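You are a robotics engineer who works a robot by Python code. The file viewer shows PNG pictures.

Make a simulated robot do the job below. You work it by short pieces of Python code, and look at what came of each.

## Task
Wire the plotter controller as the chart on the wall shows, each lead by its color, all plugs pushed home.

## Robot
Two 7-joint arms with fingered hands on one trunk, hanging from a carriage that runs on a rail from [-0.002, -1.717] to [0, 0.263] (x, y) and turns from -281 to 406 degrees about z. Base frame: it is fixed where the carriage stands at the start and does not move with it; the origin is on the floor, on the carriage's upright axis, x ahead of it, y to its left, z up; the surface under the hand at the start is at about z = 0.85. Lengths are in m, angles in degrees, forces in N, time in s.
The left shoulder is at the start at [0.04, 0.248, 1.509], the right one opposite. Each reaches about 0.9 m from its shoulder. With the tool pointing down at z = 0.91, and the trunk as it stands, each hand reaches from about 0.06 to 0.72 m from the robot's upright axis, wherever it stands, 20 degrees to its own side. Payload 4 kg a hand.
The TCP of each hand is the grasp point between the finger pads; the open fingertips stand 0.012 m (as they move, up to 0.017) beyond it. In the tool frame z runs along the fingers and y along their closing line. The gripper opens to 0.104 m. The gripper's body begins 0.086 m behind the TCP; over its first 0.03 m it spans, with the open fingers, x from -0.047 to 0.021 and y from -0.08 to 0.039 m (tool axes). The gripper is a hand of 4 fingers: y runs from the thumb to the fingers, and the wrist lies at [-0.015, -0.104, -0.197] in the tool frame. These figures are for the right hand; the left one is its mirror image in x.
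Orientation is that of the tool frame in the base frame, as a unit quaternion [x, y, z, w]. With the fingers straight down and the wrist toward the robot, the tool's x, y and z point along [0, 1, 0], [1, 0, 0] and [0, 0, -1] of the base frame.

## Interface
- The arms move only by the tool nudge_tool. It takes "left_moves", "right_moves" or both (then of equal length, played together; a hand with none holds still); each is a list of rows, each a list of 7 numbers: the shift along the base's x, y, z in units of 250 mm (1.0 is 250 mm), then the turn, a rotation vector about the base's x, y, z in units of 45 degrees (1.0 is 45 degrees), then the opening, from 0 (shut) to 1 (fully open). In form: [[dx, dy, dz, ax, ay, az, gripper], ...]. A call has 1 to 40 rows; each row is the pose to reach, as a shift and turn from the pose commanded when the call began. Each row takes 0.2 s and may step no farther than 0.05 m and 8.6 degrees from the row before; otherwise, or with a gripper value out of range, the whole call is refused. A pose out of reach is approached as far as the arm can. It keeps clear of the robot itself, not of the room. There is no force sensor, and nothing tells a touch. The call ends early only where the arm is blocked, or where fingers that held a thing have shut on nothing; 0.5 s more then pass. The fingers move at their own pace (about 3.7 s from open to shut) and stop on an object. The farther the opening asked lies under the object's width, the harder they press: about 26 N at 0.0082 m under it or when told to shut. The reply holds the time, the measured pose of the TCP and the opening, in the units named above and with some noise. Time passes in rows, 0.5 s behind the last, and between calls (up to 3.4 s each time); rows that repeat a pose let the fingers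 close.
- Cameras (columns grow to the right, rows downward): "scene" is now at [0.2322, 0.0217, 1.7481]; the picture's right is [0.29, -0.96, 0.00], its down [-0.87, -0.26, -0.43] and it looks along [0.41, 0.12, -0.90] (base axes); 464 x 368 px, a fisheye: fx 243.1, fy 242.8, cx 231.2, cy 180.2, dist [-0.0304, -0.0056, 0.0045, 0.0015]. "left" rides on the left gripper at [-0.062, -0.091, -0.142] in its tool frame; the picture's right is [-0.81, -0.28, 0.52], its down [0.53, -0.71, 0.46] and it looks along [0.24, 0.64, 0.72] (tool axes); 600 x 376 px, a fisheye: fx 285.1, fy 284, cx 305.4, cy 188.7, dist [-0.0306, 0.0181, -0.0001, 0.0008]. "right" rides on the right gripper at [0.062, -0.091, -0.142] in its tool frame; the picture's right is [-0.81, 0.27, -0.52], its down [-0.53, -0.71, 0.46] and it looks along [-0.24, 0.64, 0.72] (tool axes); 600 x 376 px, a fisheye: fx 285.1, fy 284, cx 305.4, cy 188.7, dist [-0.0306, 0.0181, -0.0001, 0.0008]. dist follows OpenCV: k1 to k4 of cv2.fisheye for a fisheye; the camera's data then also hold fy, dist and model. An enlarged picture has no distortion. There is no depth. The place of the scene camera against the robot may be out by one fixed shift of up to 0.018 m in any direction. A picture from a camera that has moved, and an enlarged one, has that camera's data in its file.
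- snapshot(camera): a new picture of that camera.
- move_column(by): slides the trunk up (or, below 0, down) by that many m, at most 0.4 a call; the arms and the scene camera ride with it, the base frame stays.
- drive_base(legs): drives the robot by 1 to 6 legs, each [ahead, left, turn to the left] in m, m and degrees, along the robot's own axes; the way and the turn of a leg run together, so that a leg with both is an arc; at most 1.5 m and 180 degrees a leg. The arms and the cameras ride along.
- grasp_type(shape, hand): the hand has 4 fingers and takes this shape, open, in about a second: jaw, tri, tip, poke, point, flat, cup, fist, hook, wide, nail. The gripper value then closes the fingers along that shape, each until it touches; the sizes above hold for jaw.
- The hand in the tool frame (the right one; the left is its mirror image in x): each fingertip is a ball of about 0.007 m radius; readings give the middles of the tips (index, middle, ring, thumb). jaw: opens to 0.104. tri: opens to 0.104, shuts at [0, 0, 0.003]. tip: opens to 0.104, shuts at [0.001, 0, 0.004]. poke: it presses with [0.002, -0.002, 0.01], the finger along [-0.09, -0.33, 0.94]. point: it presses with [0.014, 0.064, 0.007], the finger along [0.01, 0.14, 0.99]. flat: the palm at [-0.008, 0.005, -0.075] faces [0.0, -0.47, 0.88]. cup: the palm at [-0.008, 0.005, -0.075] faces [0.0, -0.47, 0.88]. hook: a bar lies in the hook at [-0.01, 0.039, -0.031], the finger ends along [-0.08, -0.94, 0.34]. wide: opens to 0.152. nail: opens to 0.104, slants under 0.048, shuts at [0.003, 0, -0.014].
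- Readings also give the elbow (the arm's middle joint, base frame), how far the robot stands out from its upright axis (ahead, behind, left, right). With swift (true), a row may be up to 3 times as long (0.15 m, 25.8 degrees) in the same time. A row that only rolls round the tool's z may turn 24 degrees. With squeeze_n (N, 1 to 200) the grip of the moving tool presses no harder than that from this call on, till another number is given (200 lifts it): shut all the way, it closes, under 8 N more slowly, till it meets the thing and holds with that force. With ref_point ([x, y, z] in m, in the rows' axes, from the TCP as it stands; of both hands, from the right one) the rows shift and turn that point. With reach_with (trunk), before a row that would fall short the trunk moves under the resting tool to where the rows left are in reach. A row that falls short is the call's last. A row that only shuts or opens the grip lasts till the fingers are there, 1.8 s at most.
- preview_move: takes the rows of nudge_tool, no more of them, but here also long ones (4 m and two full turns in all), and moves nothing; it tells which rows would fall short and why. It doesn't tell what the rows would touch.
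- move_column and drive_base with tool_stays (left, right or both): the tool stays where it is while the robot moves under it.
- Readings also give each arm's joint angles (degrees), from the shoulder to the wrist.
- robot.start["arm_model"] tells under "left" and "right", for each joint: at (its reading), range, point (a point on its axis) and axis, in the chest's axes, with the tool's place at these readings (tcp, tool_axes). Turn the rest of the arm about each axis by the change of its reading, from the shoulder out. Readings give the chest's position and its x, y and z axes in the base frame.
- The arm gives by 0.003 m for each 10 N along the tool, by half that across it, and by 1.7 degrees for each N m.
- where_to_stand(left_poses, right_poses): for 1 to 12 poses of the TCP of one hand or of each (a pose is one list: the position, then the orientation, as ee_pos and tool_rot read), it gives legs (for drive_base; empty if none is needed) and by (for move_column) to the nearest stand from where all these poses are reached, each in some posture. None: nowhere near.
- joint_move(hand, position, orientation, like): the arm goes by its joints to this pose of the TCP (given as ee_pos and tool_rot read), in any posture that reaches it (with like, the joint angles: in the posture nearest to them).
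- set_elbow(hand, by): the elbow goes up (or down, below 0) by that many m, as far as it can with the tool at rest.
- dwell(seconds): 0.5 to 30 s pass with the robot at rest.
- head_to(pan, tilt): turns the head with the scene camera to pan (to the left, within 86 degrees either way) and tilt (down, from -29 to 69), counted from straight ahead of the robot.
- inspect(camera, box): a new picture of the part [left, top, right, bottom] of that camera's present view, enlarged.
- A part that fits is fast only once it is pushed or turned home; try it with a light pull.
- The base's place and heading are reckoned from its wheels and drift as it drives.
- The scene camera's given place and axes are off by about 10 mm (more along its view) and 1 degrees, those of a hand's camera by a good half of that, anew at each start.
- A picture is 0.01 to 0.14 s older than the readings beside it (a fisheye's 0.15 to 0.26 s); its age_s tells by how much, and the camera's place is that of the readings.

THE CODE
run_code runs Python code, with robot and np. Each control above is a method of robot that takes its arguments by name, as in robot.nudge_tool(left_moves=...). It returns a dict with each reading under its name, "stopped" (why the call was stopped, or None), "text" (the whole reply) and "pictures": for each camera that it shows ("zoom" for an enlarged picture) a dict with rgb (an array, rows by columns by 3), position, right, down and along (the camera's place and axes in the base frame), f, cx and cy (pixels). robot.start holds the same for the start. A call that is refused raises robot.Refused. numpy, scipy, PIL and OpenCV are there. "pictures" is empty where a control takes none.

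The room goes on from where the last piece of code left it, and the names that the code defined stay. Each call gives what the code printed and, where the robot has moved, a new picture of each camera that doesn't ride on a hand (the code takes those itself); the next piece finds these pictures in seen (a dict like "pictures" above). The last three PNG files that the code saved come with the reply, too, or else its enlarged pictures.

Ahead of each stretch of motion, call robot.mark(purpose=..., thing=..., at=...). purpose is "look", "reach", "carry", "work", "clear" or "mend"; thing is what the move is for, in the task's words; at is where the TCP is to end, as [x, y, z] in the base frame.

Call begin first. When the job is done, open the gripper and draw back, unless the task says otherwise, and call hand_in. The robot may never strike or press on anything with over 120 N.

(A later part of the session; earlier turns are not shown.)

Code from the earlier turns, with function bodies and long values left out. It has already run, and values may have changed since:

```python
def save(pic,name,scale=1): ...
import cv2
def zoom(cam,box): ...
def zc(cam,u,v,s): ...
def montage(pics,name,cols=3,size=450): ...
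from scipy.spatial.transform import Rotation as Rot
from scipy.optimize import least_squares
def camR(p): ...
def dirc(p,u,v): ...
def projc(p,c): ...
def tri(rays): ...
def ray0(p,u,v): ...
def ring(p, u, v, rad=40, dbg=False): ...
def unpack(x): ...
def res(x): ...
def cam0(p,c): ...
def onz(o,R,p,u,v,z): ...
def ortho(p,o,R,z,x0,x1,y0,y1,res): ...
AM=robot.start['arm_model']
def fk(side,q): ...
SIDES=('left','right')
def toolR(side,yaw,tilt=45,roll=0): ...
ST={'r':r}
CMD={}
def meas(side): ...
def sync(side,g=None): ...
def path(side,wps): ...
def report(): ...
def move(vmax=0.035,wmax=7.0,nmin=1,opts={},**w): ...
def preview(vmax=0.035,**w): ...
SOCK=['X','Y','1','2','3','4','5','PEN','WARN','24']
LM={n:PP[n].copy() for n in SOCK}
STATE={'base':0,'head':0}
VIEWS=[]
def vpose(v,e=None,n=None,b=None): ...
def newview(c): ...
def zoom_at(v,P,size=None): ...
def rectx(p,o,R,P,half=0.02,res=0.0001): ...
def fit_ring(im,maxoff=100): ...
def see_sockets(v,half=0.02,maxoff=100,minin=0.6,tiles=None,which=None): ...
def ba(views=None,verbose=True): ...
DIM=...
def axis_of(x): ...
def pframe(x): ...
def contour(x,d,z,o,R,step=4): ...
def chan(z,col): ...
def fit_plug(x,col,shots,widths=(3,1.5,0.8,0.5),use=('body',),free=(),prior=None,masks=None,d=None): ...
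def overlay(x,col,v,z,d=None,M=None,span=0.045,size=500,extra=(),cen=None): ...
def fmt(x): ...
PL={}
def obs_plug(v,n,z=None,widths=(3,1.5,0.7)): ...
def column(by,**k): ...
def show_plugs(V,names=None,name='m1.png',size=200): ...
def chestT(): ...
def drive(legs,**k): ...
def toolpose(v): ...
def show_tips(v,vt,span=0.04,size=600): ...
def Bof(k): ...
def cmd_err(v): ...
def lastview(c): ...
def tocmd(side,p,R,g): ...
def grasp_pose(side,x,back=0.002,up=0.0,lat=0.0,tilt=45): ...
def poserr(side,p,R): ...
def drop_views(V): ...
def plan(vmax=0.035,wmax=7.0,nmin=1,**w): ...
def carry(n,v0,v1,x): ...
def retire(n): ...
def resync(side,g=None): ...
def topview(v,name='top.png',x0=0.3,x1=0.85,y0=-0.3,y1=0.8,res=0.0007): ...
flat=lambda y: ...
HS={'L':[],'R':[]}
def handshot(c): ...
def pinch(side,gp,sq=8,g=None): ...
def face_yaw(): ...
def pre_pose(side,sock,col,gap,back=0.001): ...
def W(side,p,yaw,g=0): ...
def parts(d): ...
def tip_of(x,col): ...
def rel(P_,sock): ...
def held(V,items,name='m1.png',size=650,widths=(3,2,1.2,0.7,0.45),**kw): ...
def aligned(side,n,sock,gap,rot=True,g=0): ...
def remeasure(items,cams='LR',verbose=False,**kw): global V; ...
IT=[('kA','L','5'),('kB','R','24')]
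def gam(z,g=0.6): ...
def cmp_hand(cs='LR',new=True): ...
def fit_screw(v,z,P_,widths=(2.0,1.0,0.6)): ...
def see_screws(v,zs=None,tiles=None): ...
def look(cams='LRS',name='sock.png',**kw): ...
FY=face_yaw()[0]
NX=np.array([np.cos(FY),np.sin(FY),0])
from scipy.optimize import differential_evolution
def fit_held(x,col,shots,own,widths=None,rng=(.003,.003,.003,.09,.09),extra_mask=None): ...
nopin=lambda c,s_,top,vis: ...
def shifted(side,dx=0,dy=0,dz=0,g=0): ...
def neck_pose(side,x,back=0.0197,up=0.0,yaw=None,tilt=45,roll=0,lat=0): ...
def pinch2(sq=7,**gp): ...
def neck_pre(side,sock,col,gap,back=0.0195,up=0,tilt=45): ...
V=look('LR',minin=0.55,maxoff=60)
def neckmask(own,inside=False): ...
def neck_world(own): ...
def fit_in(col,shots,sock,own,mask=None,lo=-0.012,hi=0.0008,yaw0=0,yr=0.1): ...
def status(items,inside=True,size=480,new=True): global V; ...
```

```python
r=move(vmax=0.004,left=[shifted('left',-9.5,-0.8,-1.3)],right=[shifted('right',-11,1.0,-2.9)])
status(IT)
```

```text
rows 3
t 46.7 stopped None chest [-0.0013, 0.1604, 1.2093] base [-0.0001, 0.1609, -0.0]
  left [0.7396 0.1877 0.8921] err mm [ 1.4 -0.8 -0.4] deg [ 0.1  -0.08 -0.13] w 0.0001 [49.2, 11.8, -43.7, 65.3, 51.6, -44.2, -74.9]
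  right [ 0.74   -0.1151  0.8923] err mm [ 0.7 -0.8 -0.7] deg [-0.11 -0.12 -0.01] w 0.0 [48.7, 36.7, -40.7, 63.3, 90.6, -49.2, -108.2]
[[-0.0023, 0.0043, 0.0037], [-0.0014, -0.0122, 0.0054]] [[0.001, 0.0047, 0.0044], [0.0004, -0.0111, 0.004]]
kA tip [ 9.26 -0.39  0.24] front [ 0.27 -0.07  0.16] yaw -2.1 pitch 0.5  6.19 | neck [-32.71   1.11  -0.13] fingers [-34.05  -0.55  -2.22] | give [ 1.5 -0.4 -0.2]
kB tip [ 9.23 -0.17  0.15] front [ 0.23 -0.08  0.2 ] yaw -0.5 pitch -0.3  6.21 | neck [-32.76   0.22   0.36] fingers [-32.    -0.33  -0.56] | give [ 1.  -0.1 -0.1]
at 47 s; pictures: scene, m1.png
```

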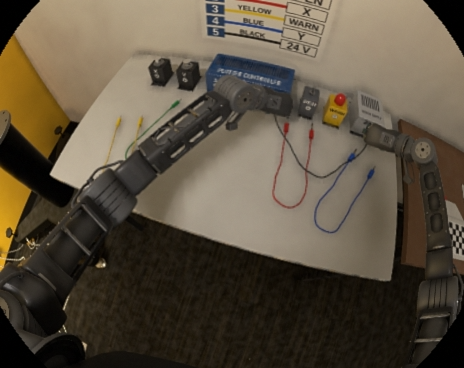

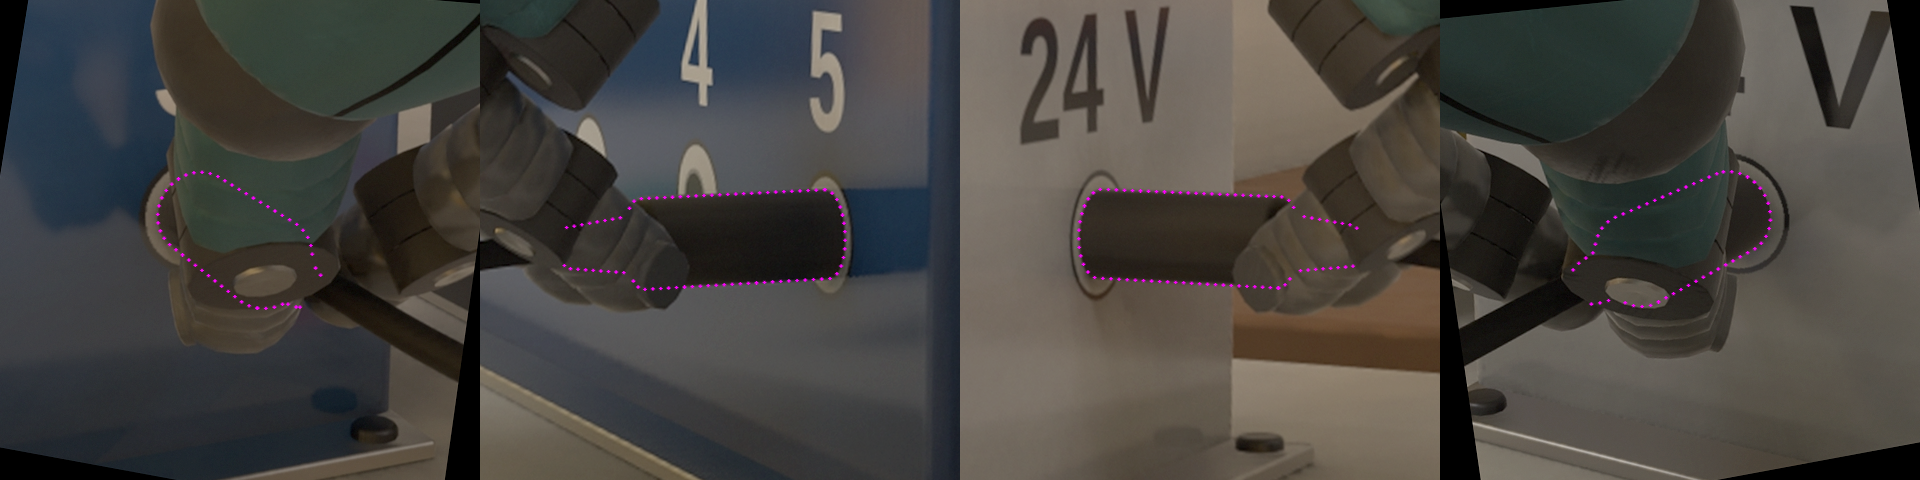

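```python
for n in ('gA','gB','rA','rB','bA','bB','yA','yB'): PL[n][:3]=LM[n];PL[n][4]=0;print(n,fmt(PL[n]))
TABLE=np.mean([LM[n][2] for n in SOCK])-0.04;print(TABLE)
ROLL={'left':-4,'right':4}
def tneck(side,x,up=0.0,back=0.019,lat=0,yaw=None):
    x=x.copy();x[4]=0;x[2]=TABLE+0.007
    return neck_pose(side,x,back=back,up=up,lat=lat,roll=ROLL[side],yaw=yaw)
off=np.array([0,0.10,0])
def ofs(t,off=off): return (t[0]-off,t[1],t[2])
wl=[shifted('left',-2,0,30,0.2),ofs(tocmd('left',*tneck('left',PL['yA'],up=0.05,lat=0.05),0.24)),ofs(tocmd('left',*tneck('left',PL['yA'],up=0.05,lat=0.05),0.24))]
wr=[shifted('right',-2,0,30,0.2),ofs(tocmd('right',*tneck('right',PL['yB'],up=0.05),0.24)),ofs(tocmd('right',*tneck('right',PL['yB']),0.24))]
preview(left=wl,right=wr)
def ik_margin(side,p,R,chest,head=0):
    Bz=Rot.from_euler('z',head,degrees=True);pc=Bz.inv().apply(p-chest);Rc=(Bz.inv()*R).as_matrix();rg=np.array(AM[side]['range']);q0=np.array(ST['r'][side+'_joint angles'])
    def f(q):
        a,b,_=fk(side,q);return np.r_[(a-pc)*1000,Rot.from_matrix(b@Rc.T).as_rotvec()*200,((q-rg.mean(1))/(rg[:,1]-rg[:,0])*2)**3*0.5]
    so=least_squares(f,q0,bounds=(rg[:,0],rg[:,1]));return np.round(so.x),round(np.abs(so.fun[:6]).max(),2)
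for h in (0,6): print(ik_margin('right',*tneck('right',PL['yB']),np.array([0,0.261,1.209]),h))
```

```text
gA [0.6911 0.5049 0.8563] yaw -20.9 pitch 0.0
gB [0.6664 0.4286 0.8562] yaw -20.4 pitch 0.0
rA [0.6985 0.1456 0.8576] yaw 1.9 pitch 0.0
rB [0.7014 0.0656 0.8576] yaw 2.0 pitch 0.0
bA [ 0.6626 -0.0716  0.8575] yaw -25.6 pitch 0.0
bB [ 0.6281 -0.1438  0.8575] yaw -25.6 pitch 0.0
yA [0.5752 0.6665 0.8568] yaw 14.6 pitch 0.0
yB [0.5928 0.5872 0.8576] yaw 16.7 pitch 0.0
0.850021354234252
every row is in reach
left fingertips at the last pose, as now bent (base frame): [[0.544, 0.606, 0.906], [0.506, 0.606, 0.958], [0.512, 0.611, 0.973], [0.541, 0.622, 0.905]]
right fingertips at the last pose, as now bent (base frame): [[0.571, 0.485, 0.856], [0.539, 0.463, 0.906], [0.547, 0.462, 0.923], [0.576, 0.47, 0.855]]
(array([ 62., -17., -84.,  47.,  63., -23., -59.]), np.float64(0.0))
(array([ 61.,  -7., -82.,  57.,  51., -25., -46.]), np.float64(0.0))
at 47 s; pictures: scene
```

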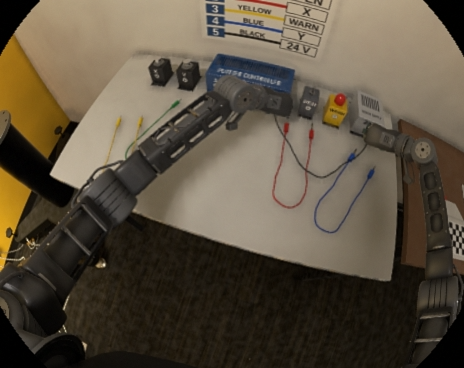

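```python
def release(g=0.2,sides=SIDES):
    r=robot.nudge_tool(**{s_+'_moves':[[0,0,0,0,0,0,g]] for s_ in sides});ST['r']=r
    for s_ in sides: CMD[s_][2]=g
    print([r[s_+'_fingertips'][::3] for s_ in sides],r['stopped']);return r
robot.mark(purpose='clear',thing='black lead',at=shifted('right',-10,0,35)[0].tolist())
release(0.2)
off=np.array([0,0.098,0])
hl=tneck('left',PL['yA'],up=0.07,lat=0.05,back=0.03);hr=tneck('right',PL['yB'],up=0.06,back=0.03)
robot.mark(purpose='reach',thing='yellow lead',at=hr[0].tolist())
wl=[shifted('left',-10,0,35,0.22),W('left',(0.66,0.36,0.97),5,0.22),ofs(tocmd('left',*hl,0.22),off)]
wr=[shifted('right',-10,0,35,0.22),W('right',(0.65,0.11,0.97),5,0.22),ofs(tocmd('right',*hr,0.22),off)]
r=move(left=wl,right=wr)
r=drive([[0,0.098,0]])
```

```text
[[[-0.0004, 0.0179, 0.004], [-0.0001, -0.0181, 0.0031]], [[0.0003, 0.0184, 0.0035], [-0.0004, -0.019, 0.0029]]] None
rows 24
t 53.6 stopped None chest [-0.0008, 0.1603, 1.2096] base [-0.0001, 0.1609, -0.0]
  left [0.5302 0.6087 0.9297] err mm [ 0.8 -0.1 -0.1] deg [ 0.45 -0.34 -0.16] w 0.0238 [-19.1, 63.6, 16.3, 105.8, 99.8, -42.3, -98.0]
  right [0.5594 0.4779 0.9191] err mm [-1.5 -1.  -0.8] deg [-0.07 -0.15  0.08] w 0.0211 [68.0, -11.7, -85.8, 59.7, 56.5, -28.6, -43.3]
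t 55.3 stopped None chest [-0.0001, 0.2571, 1.2092] base [0.0034, 0.2547, -0.0]
  left [0.5288 0.7065 0.9294] err mm [-0.4 -0.2 -0.4] deg [ 0.12 -0.12 -0.16] w 0.0238 [-18.8, 63.5, 16.1, 105.6, 100.1, -42.4, -98.3]
  right [0.5576 0.5754 0.919 ] err mm [-3.3 -1.4 -0.9] deg [-0.12 -0.05  0.08] w 0.0211 [68.0, -11.7, -85.7, 59.8, 56.5, -28.7, -43.3]
at 55 s; pictures: scene
```

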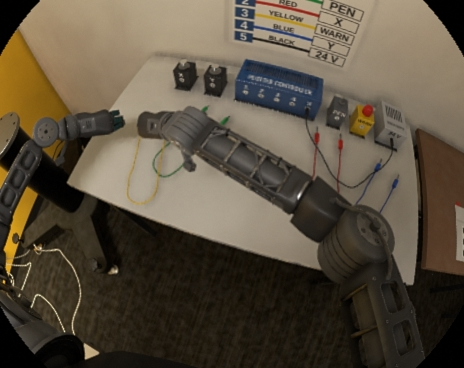

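```python
V=look('LRS',minin=0.55,maxoff=120);ba();show_plugs(V,['yA','yB','gA','gB'],size=450)
```

```text
chi2 474 of 2185
L [ 7.9 -2.2  4.4] [ 0.06  0.19 -0.57] sd [0.6 0.3 0.5]
R [-4.2  4.8  4.5] [-0.15  0.06 -0.36] sd [0.6 0.4 0.5]
S0 [ 0.6 13.4 16.5] [-0.27  0.51 -0.48] sd [0.7 1.1 0.9]
base 1 [-0.03 -1.09 -0.05]
base 2 [ 0.12  0.93 -0.02]
base 3 [0.51 2.89 0.03]
X [0.7768 0.6139 0.8897] [0.5 0.5 0.7]
3 [0.776  0.2933 0.8898] [0.3 0.3 0.6]
24 [ 0.775  -0.1168  0.8899] [0.4 0.4 0.7]
R 45.9 15 [-0.6  0.1  0.8] [-0.05 -0.01 -0.02] rms 0.18
L 46.7 11 [ 0.3 -1.2 -0.3] [-0.11  0.   -0.03] rms 0.17
R 46.7 14 [ 0.6  0.5 -0.2] [-0.03  0.04 -0.  ] rms 0.21
L 55.3 16 [0.4 0.2 0.1] [ 0.02 -0.01  0.02] rms 0.39
R 55.3 3 [-0.3  0.2  0.3] [ 0.03 -0.02  0.03] rms 0.63
S 55.3 22 [-0.1 -0.4 -0.1] [ 0.03  0.   -0.07] rms 0.27
at 55 s; pictures: sock.png, m1.png
```

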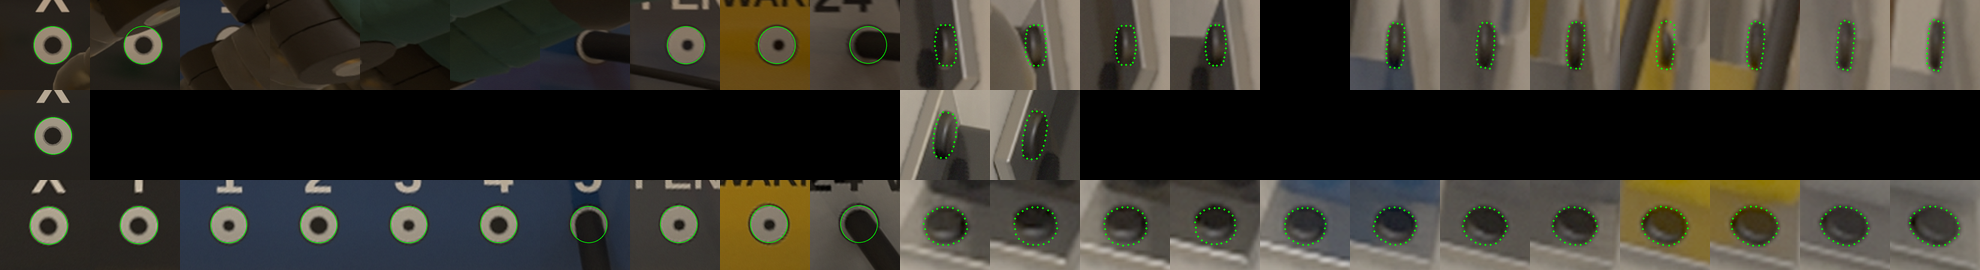

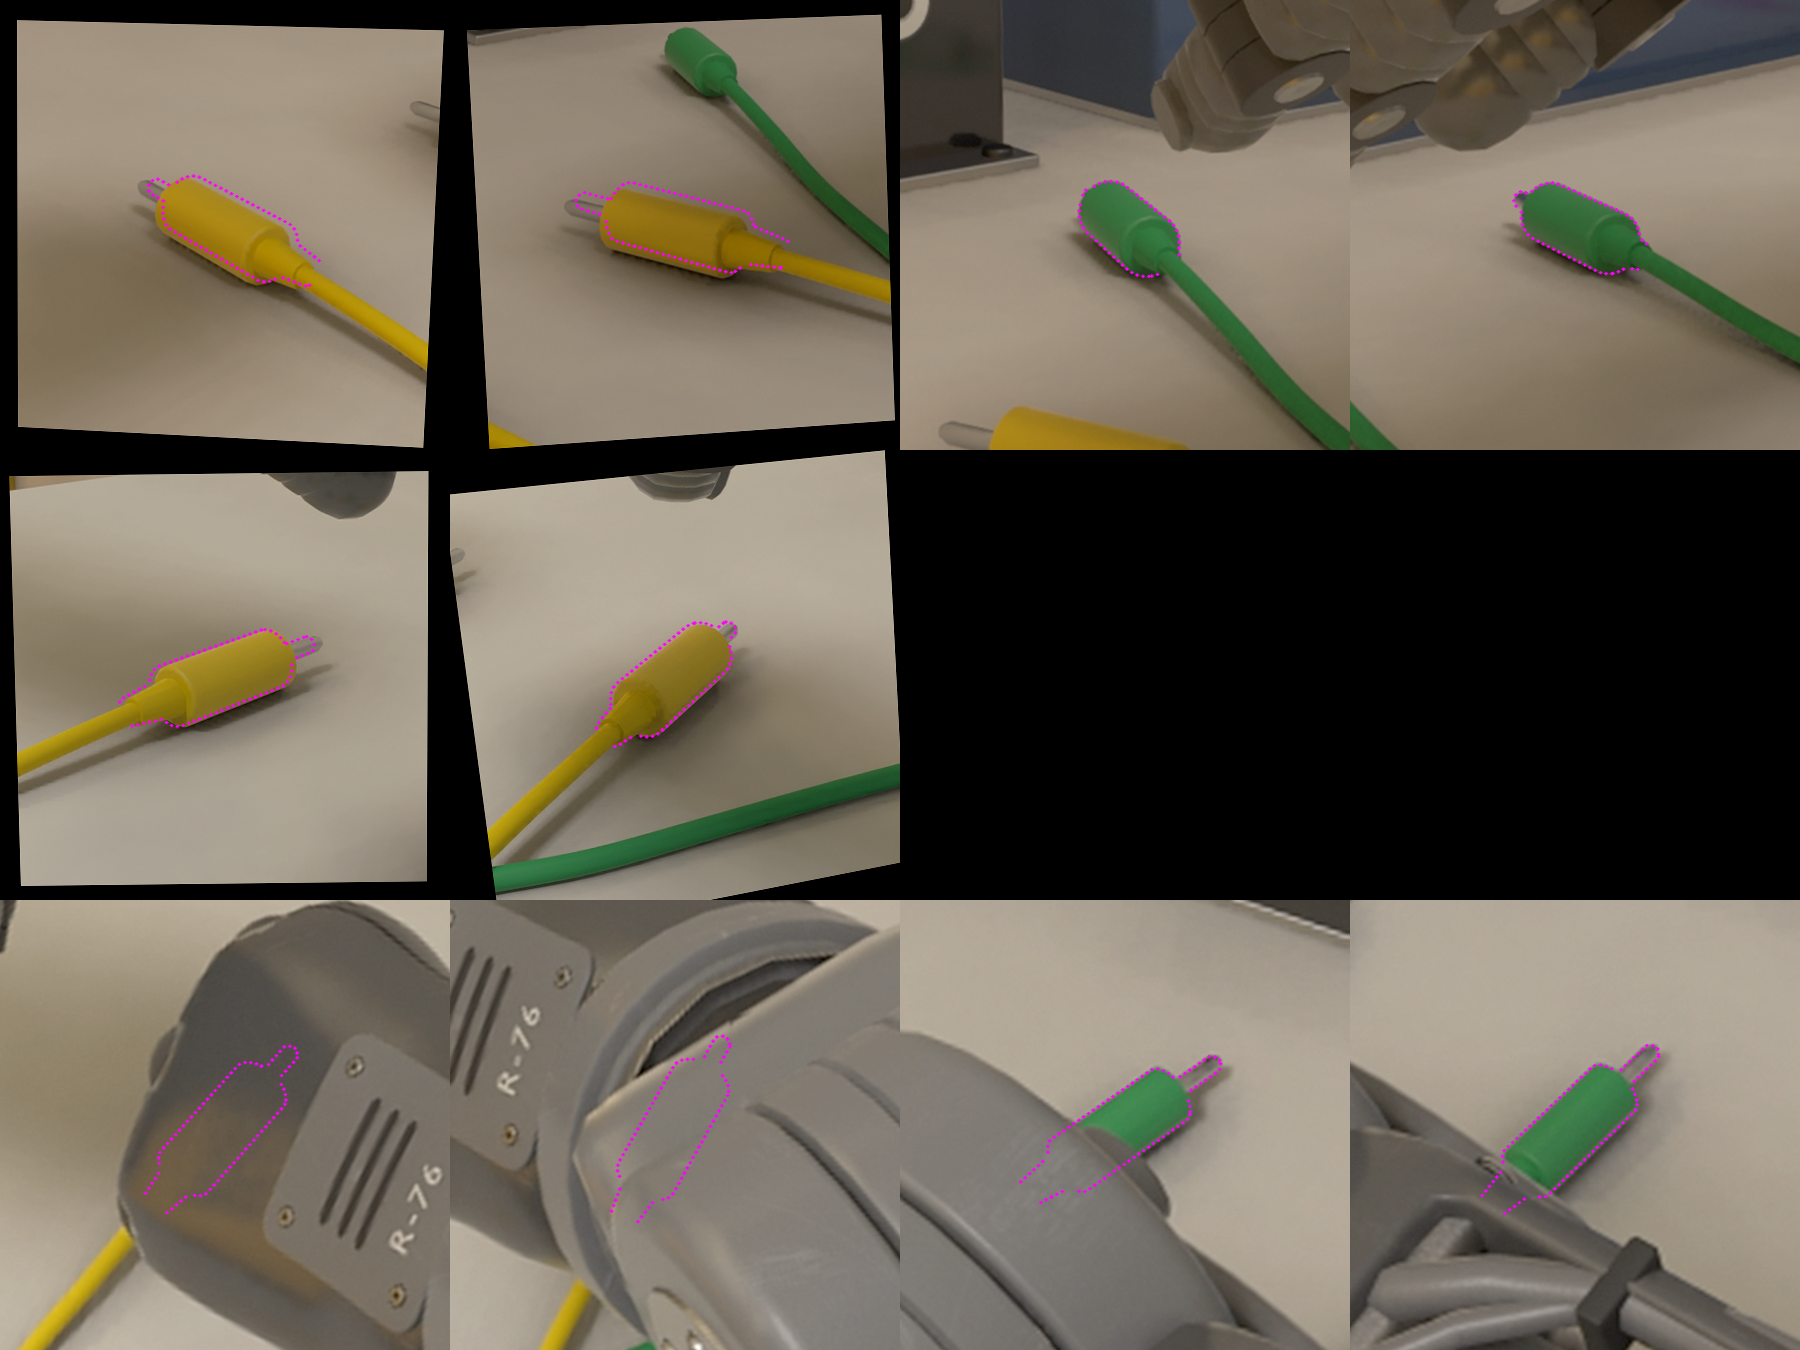

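```python
FULL={'5','24'}
for c in V:
    for n in FULL: V[c]['obs'].pop(n,None)
_see=see_sockets
def see_sockets(v,**kw):
    _see(v,**kw)
    for n in FULL: v['obs'].pop(n,None)
DIM['y']=dict(DIM['g'])
for v in VIEWS: v['obs'].pop('yB',None) if v['t']<2 else None
for c in 'LR':
    for n in ('yA','yB','gA','gB'): obs_plug(V[c],n)
ba()
for n in ('yA','yB'):
    PL[n][:3]=LM[n];x,d,M=fit_plug(PL[n],'y',[(V[c],V[c]['z'][n]) for c in 'LR'],widths=(1.5,0.7,0.5),use=('body','pin','sr'),free=('pL',));print(n,LM[n],fmt(x),d['pL']);PL[n]=x
gr=tneck('right',PL['yB'],up=0.002)
robot.mark(purpose='reach',thing='yellow lead',at=gr[0].tolist())
r=move(vmax=0.018,right=[tocmd('right',*tneck('right',PL['yB'],up=0.022,back=0.021),0.2),tocmd('right',*gr,0.19)],
       left=[tocmd('left',*tneck('left',PL['yA'],up=0.055,lat=0.05,back=0.026),0.2),tocmd('left',*tneck('left',PL['yA'],up=0.045,lat=0.045,back=0.024),0.19)])
def look_pick(vis,show,size=450):
    global V
    V=look('LR',minin=0.55,maxoff=120,name=None);ba(verbose=False);show_plugs(V,show,size=size)
    for c,n in vis: print(c,n,'seen' if obs_plug(V[c],n) is not None else 'no')
    ba(verbose=False);show_plugs(V,show,size=size)
STATE['base']+=1
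look_pick([('L','yA')],['yA','yB','gA']);poserr('right',*gr)
```

```text
chi2 474 of 2185
L [ 7.9 -2.2  4.3] [ 0.07  0.19 -0.57] sd [0.6 0.3 0.5]
R [-4.3  4.6  4.4] [-0.16  0.06 -0.36] sd [0.6 0.4 0.5]
S0 [ 0.3 13.5 16.5] [-0.26  0.52 -0.46] sd [0.7 1.  0.9]
base 1 [ 0.05 -1.16 -0.04]
base 2 [ 0.16  0.87 -0.02]
base 3 [0.31 2.68 0.05]
X [0.7769 0.614  0.8897] [0.5 0.4 0.7]
3 [0.776  0.2934 0.8898] [0.3 0.3 0.6]
24 [ 0.7749 -0.1167  0.8899] [0.4 0.4 0.7]
R 45.9 15 [-0.6  0.1  0.8] [-0.05 -0.01 -0.02] rms 0.18
L 46.7 11 [ 0.3 -1.2 -0.3] [-0.11  0.   -0.03] rms 0.17
R 46.7 14 [ 0.6  0.6 -0.2] [-0.03  0.04 -0.  ] rms 0.22
L 55.3 19 [ 0.6  0.4 -0. ] [ 0.02 -0.03  0.02] rms 0.37
R 55.3 5 [-0.7 -0.   0.4] [ 0.01 -0.05  0.04] rms 0.45
S 55.3 20 [ 0.1 -0.3 -0.1] [ 0.03 -0.01 -0.08] rms 0.27
yA [0.5762 0.6674 0.8555] [0.5764 0.6674 0.8555] yaw 14.6 pitch 0.2 0.013425888167678156
yB [0.5935 0.588  0.856 ] [0.5937 0.588  0.856 ] yaw 16.9 pitch -0.8 0.013319488527691306
rows 4
t 56.5 stopped None chest [0.0007, 0.2579, 1.2103] base [0.0034, 0.255, -0.0]
  left [0.5411 0.7022 0.9029] err mm [ 0.2  0.2 -2. ] deg [ 0.11 -0.25 -0.08] w 0.0192 [-13.2, 62.2, 8.7, 102.3, 99.1, -40.7, -100.3]
  right [0.5739 0.5793 0.8622] err mm [-1.7 -0.9 -0.1] deg [-0.07 -0.06  0.25] w 0.0189 [63.7, -16.7, -87.2, 46.3, 66.4, -21.8, -57.9]
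L yA seen
right actual - wanted mm [ 1.3 -1.6  0.2] deg [-0.04  0.02 -0.04]
at 56 s; pictures: scene, m1.png
```

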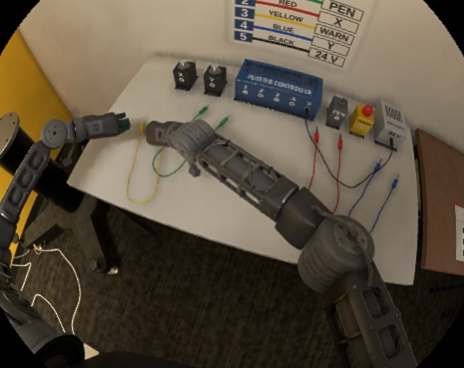

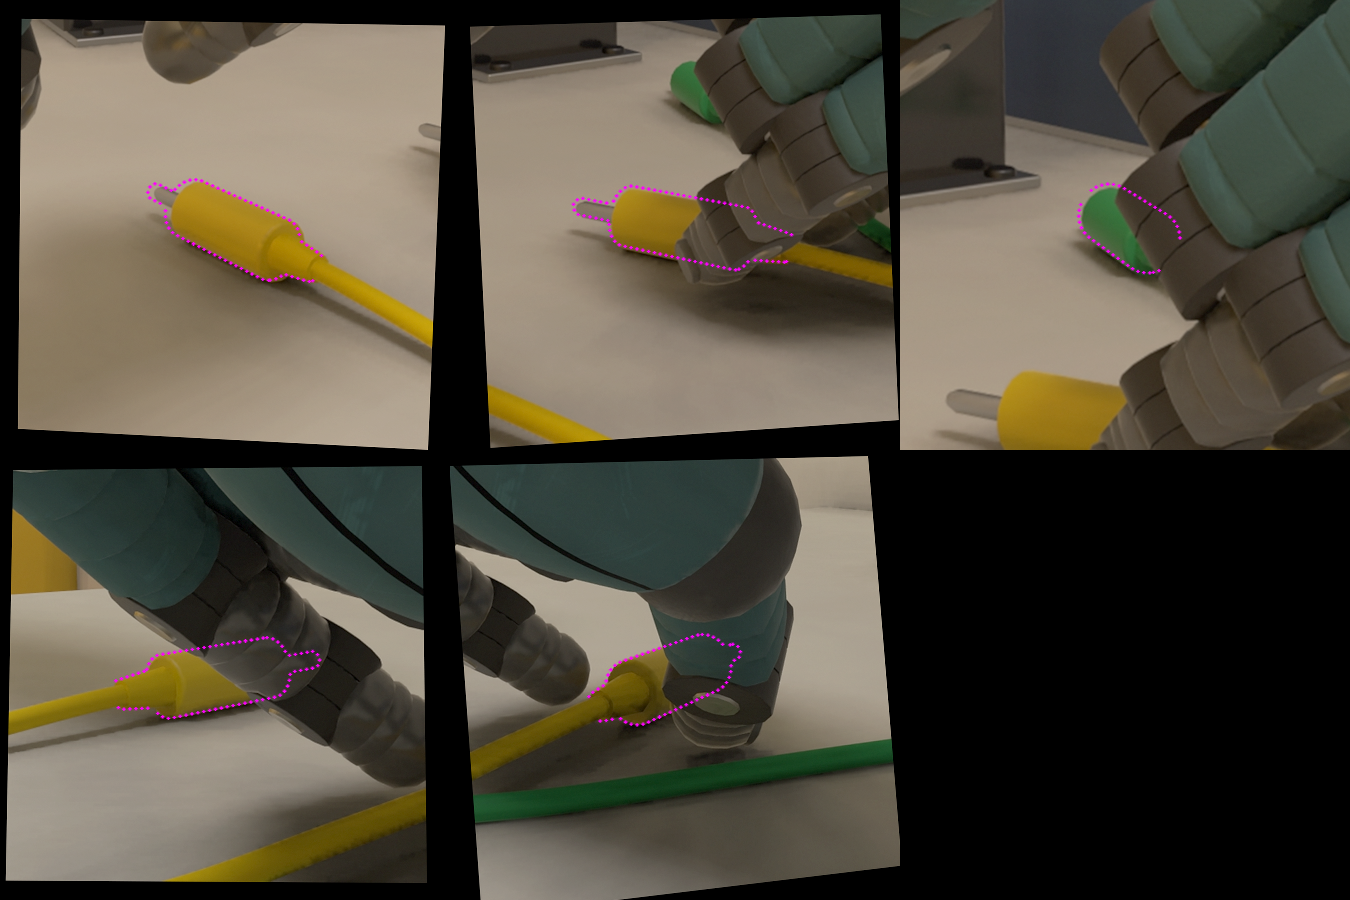

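```python
TABLE=0.8496
gr=tneck('right',PL['yB'],up=-0.0015)
r=pinch2(right=gr);retire('yB')
look_pick([('L','yA')],['yA','yB'],size=500);poserr('right',*gr)
montage([gam(HS['R'][-1]),gam(handshot('R'))],'m2.png',2,500)
```

```text
t 58.1 stopped None chest [0.0009, 0.2581, 1.2102] base [0.0034, 0.255, -0.0]
  left [0.5413 0.7025 0.9032] err mm [ 0.4  0.5 -1.7] deg [ 0.11 -0.25 -0.08] w 0.0192 [-13.2, 62.2, 8.7, 102.3, 99.2, -40.7, -100.3]
  right [0.5722 0.5816 0.8596] err mm [-1.9 -0.2  1.4] deg [ 0.04 -0.02  0.15] w 0.0125 [63.3, -17.1, -87.3, 45.9, 66.1, -21.2, -57.9]
[[0.001, 0.0081, 0.0026], [-0.0086, -0.0026, -0.0529], [-0.0251, -0.0069, -0.0613], [-0.0011, -0.0096, 0.001]]
L yA seen
right actual - wanted mm [-0.9  2.9  2.4] deg [ 0.34 -0.05  0.01]
at 58 s; pictures: scene, m1.png, m2.png
```

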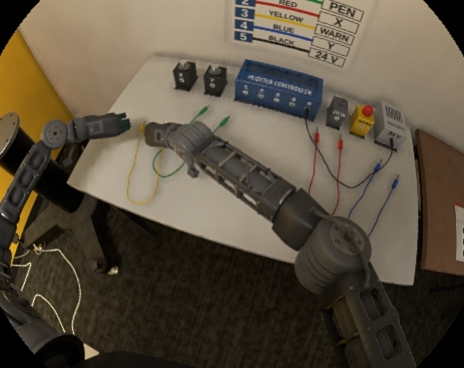

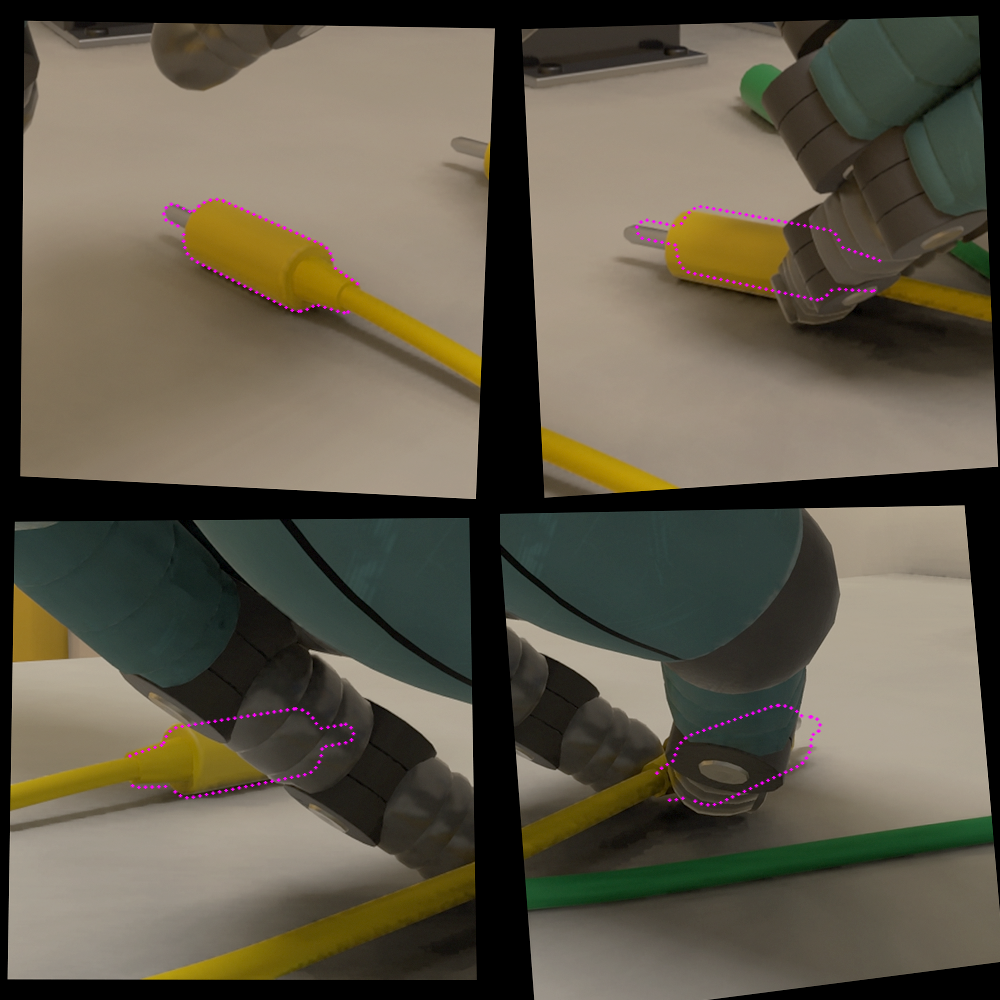

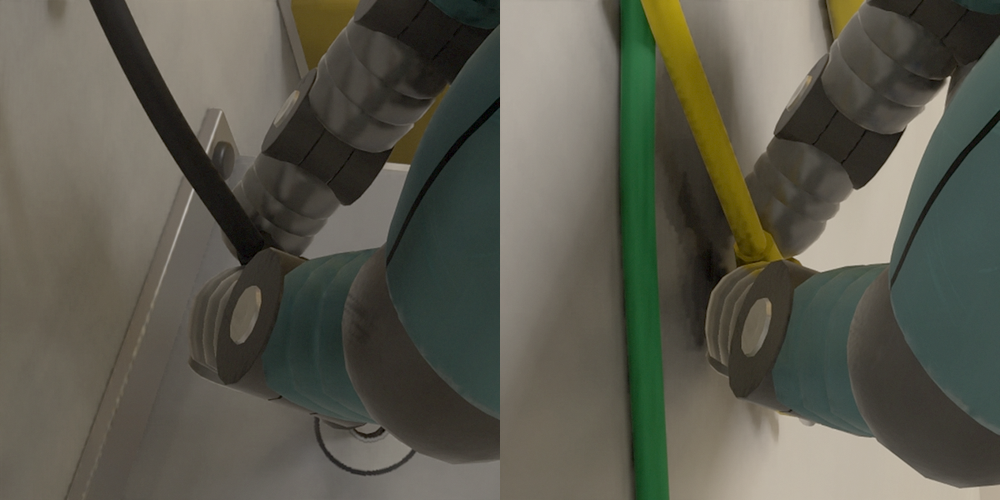

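```python
gl=tneck('left',PL['yA'],up=0.002)
robot.mark(purpose='reach',thing='yellow lead',at=gl[0].tolist())
V_=V
def rmove(side,d,yaw=0,g=0): return (CMD[side][0]+np.array(d,float),Rot.from_euler('z',yaw,degrees=True)*CMD[side][1],g)
r=move(vmax=0.016,right=[rmove('right',(0,0,0.015)),rmove('right',(0,-0.05,0.03),-5),rmove('right',(-0.005,-0.085,0.033),-14)],
       left=[tuple(CMD['left']),tocmd('left',*tneck('left',PL['yA'],up=0.022,back=0.021,lat=0.002),0.19),tocmd('left',*gl,0.19)])
print(r['right_fingertips'][::3])
V=look('LR',minin=0.55,maxoff=120,name=None);ba(verbose=False);PL['yB']=carry('yB',V_['R'],V['R'],PL['yB'])
show_plugs(V,['yA','yB'],size=500);poserr('left',*gl)
montage([gam(HS['R'][-1]),gam(handshot('R'))],'m2.png',2,500)
```

```text
rows 9
t 60.4 stopped None chest [0.0007, 0.2577, 1.2099] base [0.0034, 0.255, -0.0]
  left [0.5539 0.6614 0.8626] err mm [-0.5  0.6 -0.2] deg [ 0.03 -0.42 -0.1 ] w 0.0192 [-6.0, 59.2, -3.4, 101.3, 92.5, -35.5, -97.2]
  right [0.5665 0.4968 0.8914] err mm [-2.6  0.   0.2] deg [-0.06  0.04 -0.2 ] w 0.0112 [60.9, -0.4, -83.3, 75.8, 26.4, -37.6, -14.9]
[[0.001, 0.0081, 0.0026], [-0.0001, -0.0111, 0.0024]]
left actual - wanted mm [-0.3  0.6  0.4] deg [-0.06 -0.17 -0.01]
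at 60 s; pictures: scene, m1.png, m2.png
```

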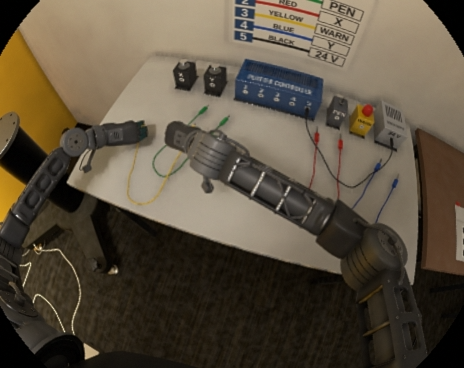

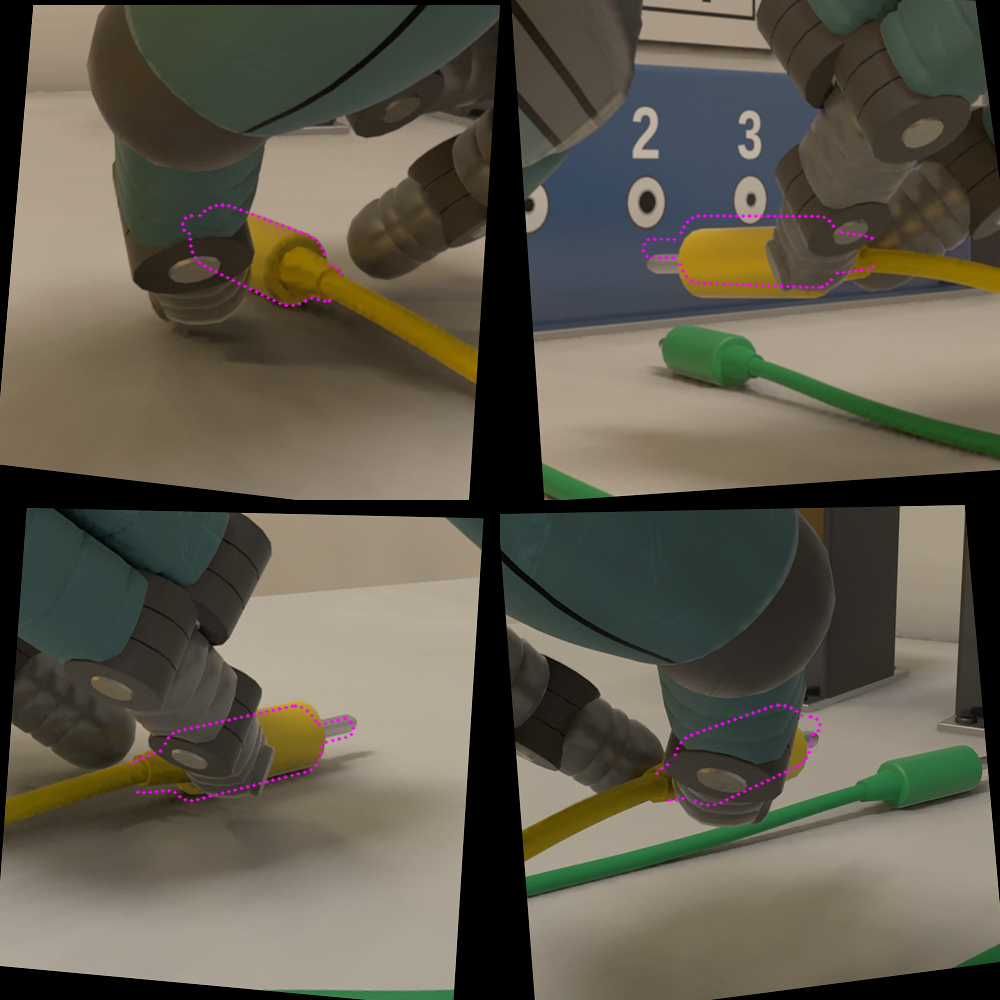

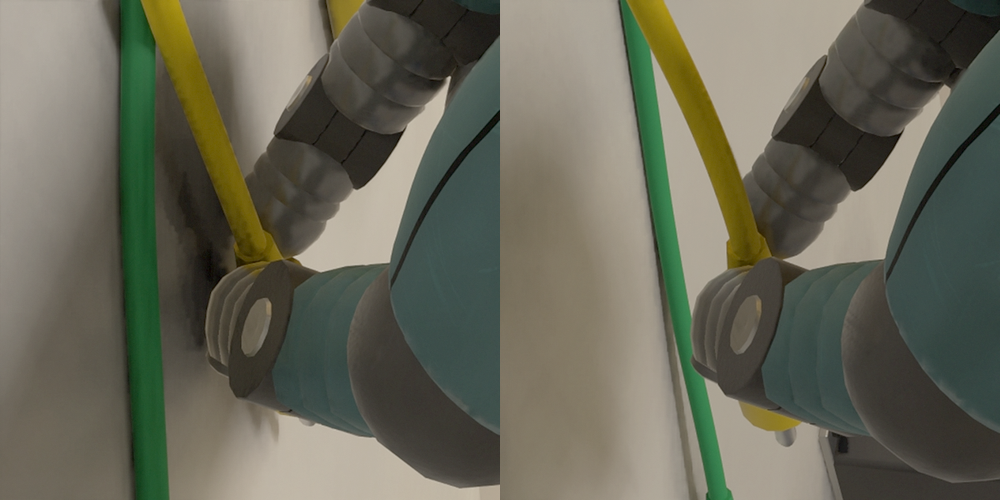

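```python
gl=tneck('left',PL['yA'],up=-0.0017)
r=pinch2(left=gl);retire('yA')
V=look('LR',minin=0.55,maxoff=120,name=None);ba(verbose=False)
show_plugs(V,['yA','yB'],size=500);poserr('left',*gl)
montage([gam(handshot('L')),gam(HS['R'][-1]),gam(handshot('R'))],'m2.png',3,500)
```

```text
t 62.3 stopped None chest [0.0008, 0.2579, 1.2099] base [0.0034, 0.255, -0.0]
  left [0.5563 0.6621 0.8607] err mm [1.6 1.8 1.9] deg [-0.14 -0.5  -0.16] w 0.0013 [-5.5, 59.0, -3.8, 101.0, 92.5, -35.7, -97.2]
  right [0.5665 0.4969 0.8919] err mm [-2.6  0.1  0.7] deg [ 0.01 -0.11 -0.06] w 0.0097 [60.9, -0.4, -83.3, 75.7, 26.4, -37.6, -14.9]
[[-0.0014, 0.0065, 0.0054], [0.0095, -0.0035, -0.0513], [0.0249, -0.0069, -0.0594], [0.0009, -0.0108, 0.0023]]
left actual - wanted mm [ 0.2 -0.5  2.9] deg [-0.24  0.22 -0.06]
at 62 s; pictures: scene, m1.png, m2.png
```

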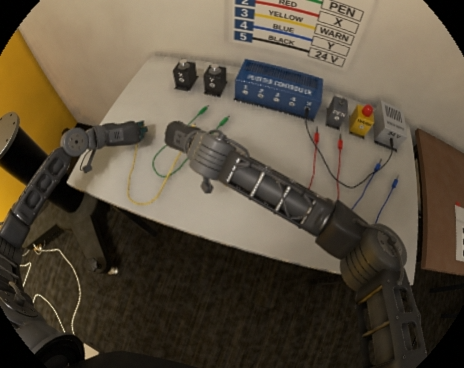

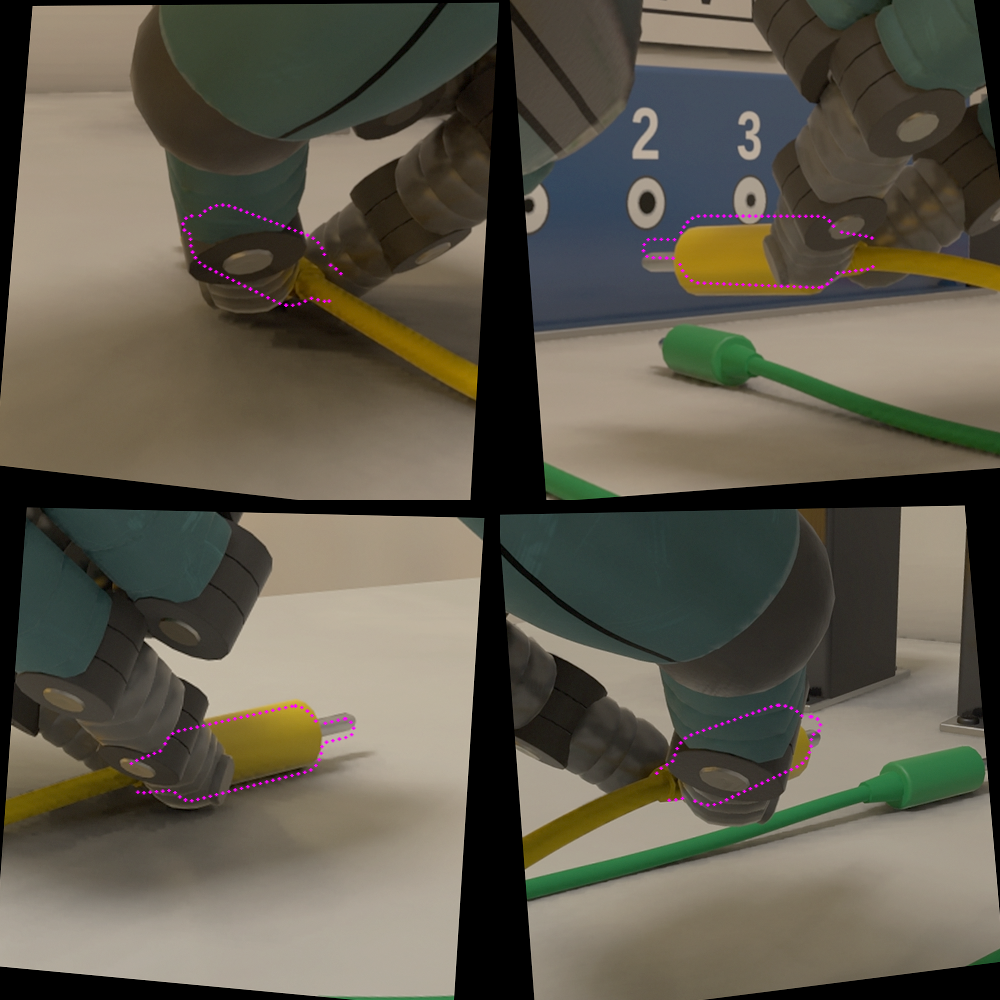

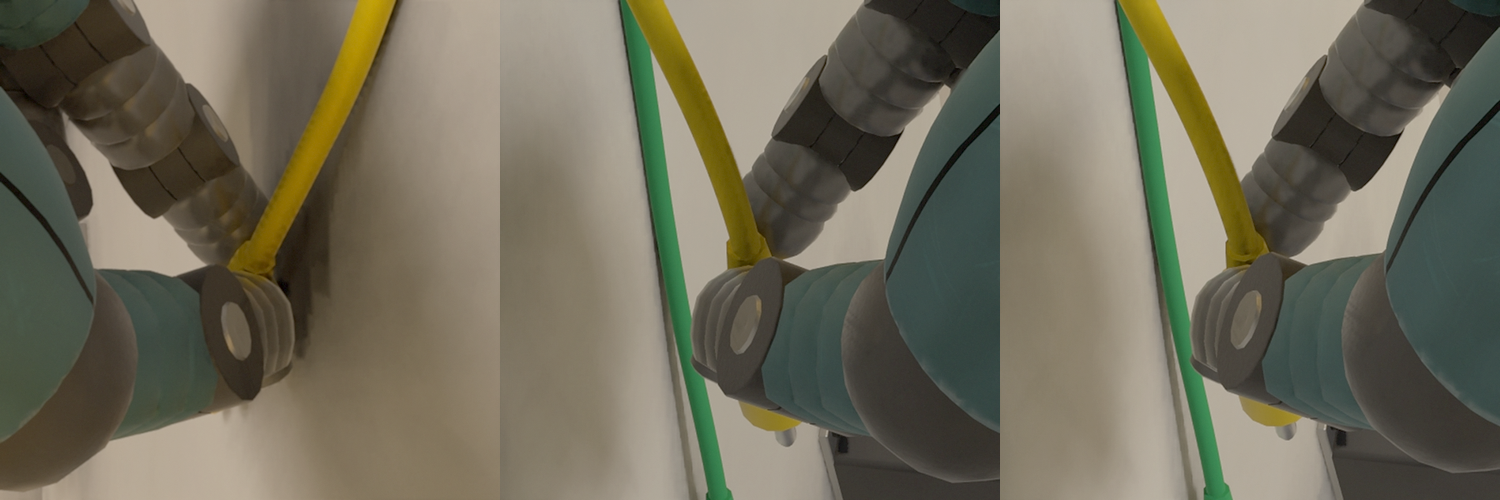

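```python
FY=face_yaw()[0];NX=np.array([np.cos(FY),np.sin(FY),0])
def W(side,p,yaw,g=0): return tocmd(side,np.array(p,float),toolR(side,yaw,45,ROLL[side]),g)
def neck_pre(side,sock,col,gap,back=0.0195,up=0.001):
    x=np.r_[LM[sock]-NX*(gap+DIM[col]['pL']+0.014),FY,0];return neck_pose(side,x,back=back,up=up,roll=ROLL[side])
pl=neck_pre('left','3','y',0.007);pr=neck_pre('right','WARN','y',0.007,up=0.002)
robot.mark(purpose='carry',thing='yellow lead',at=pr[0].tolist())
wl=[rmove('left',(0,0,0.018)),W('left',(0.52,0.69,0.98),10),W('left',(0.51,0.67,1.085),5),W('left',(0.57,0.44,1.095),0),W('left',(0.60,0.297,1.06),0),W('left',(0.68,0.293,0.95),0),tocmd('left',*pl,0)]
wr=[rmove('right',(0,-0.002,0.014)),W('right',(0.53,0.46,0.99),2),W('right',(0.51,0.38,1.085),0),W('right',(0.57,0.14,1.095),0),W('right',(0.60,0.0,1.06),0),W('right',(0.68,0.0,0.95),0),tocmd('right',*pr,0)]
preview(left=wl,right=wr)
V_=V
r=move(vmax=0.034,left=wl,right=wr)
IT=[('yA','L','3'),('yB','R','WARN')]
status(IT,inside=False)
montage([gam(handshot('L')),gam(handshot('R'))],'m2.png',2,500)
```

```text
every row is in reach
left fingertips at the last pose, as now bent (base frame): [[0.722, 0.286, 0.888], [0.69, 0.298, 0.934], [0.695, 0.304, 0.951], [0.721, 0.303, 0.891]]
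right fingertips at the last pose, as now bent (base frame): [[0.72, 0.009, 0.892], [0.686, -0.007, 0.938], [0.693, -0.01, 0.955], [0.72, -0.011, 0.892]]
rows 31
t 69.6 stopped None chest [-0.0001, 0.2579, 1.2104] base [0.0034, 0.255, -0.0]
  left [0.7197 0.2916 0.8928] err mm [ 0.3 -0.9  0.8] deg [ 0.04 -0.01 -0.27] w 0.0001 [47.2, 17.2, -45.4, 70.6, 61.8, -42.3, -79.0]
  right [0.7184 0.0011 0.8933] err mm [-3.  -0.8 -1. ] deg [-0.07  0.37 -0.01] w 0.0063 [53.7, 44.9, -57.9, 69.7, 107.5, -39.3, -107.5]
[[-0.0017, 0.003, 0.0034], [0.0025, -0.0079, 0.0036]] [[0.001, 0.0081, 0.0026], [0.0004, -0.0098, 0.003]]
yA tip [-6.61 -4.82  1.25] front [-19.88  -4.19  -0.54] yaw -2.7 pitch 7.7 dz -0.10 2.27 | neck [-52.54  -2.64  -4.95] fingers [-53.82   1.96  -0.7 ] | give [-0.7 -0.1 -0.3]
yB tip [-7.48 -3.12 -1.3 ] front [-20.88  -3.1   -1.19] yaw -0.1 pitch -0.5 dz -0.16 6.17 | neck [-53.88  -3.06  -0.91] fingers [-55.04  -2.95   2.1 ] | give [-2.8 -1.5  0.4]
at 70 s; pictures: scene, m1.png, m2.png
```

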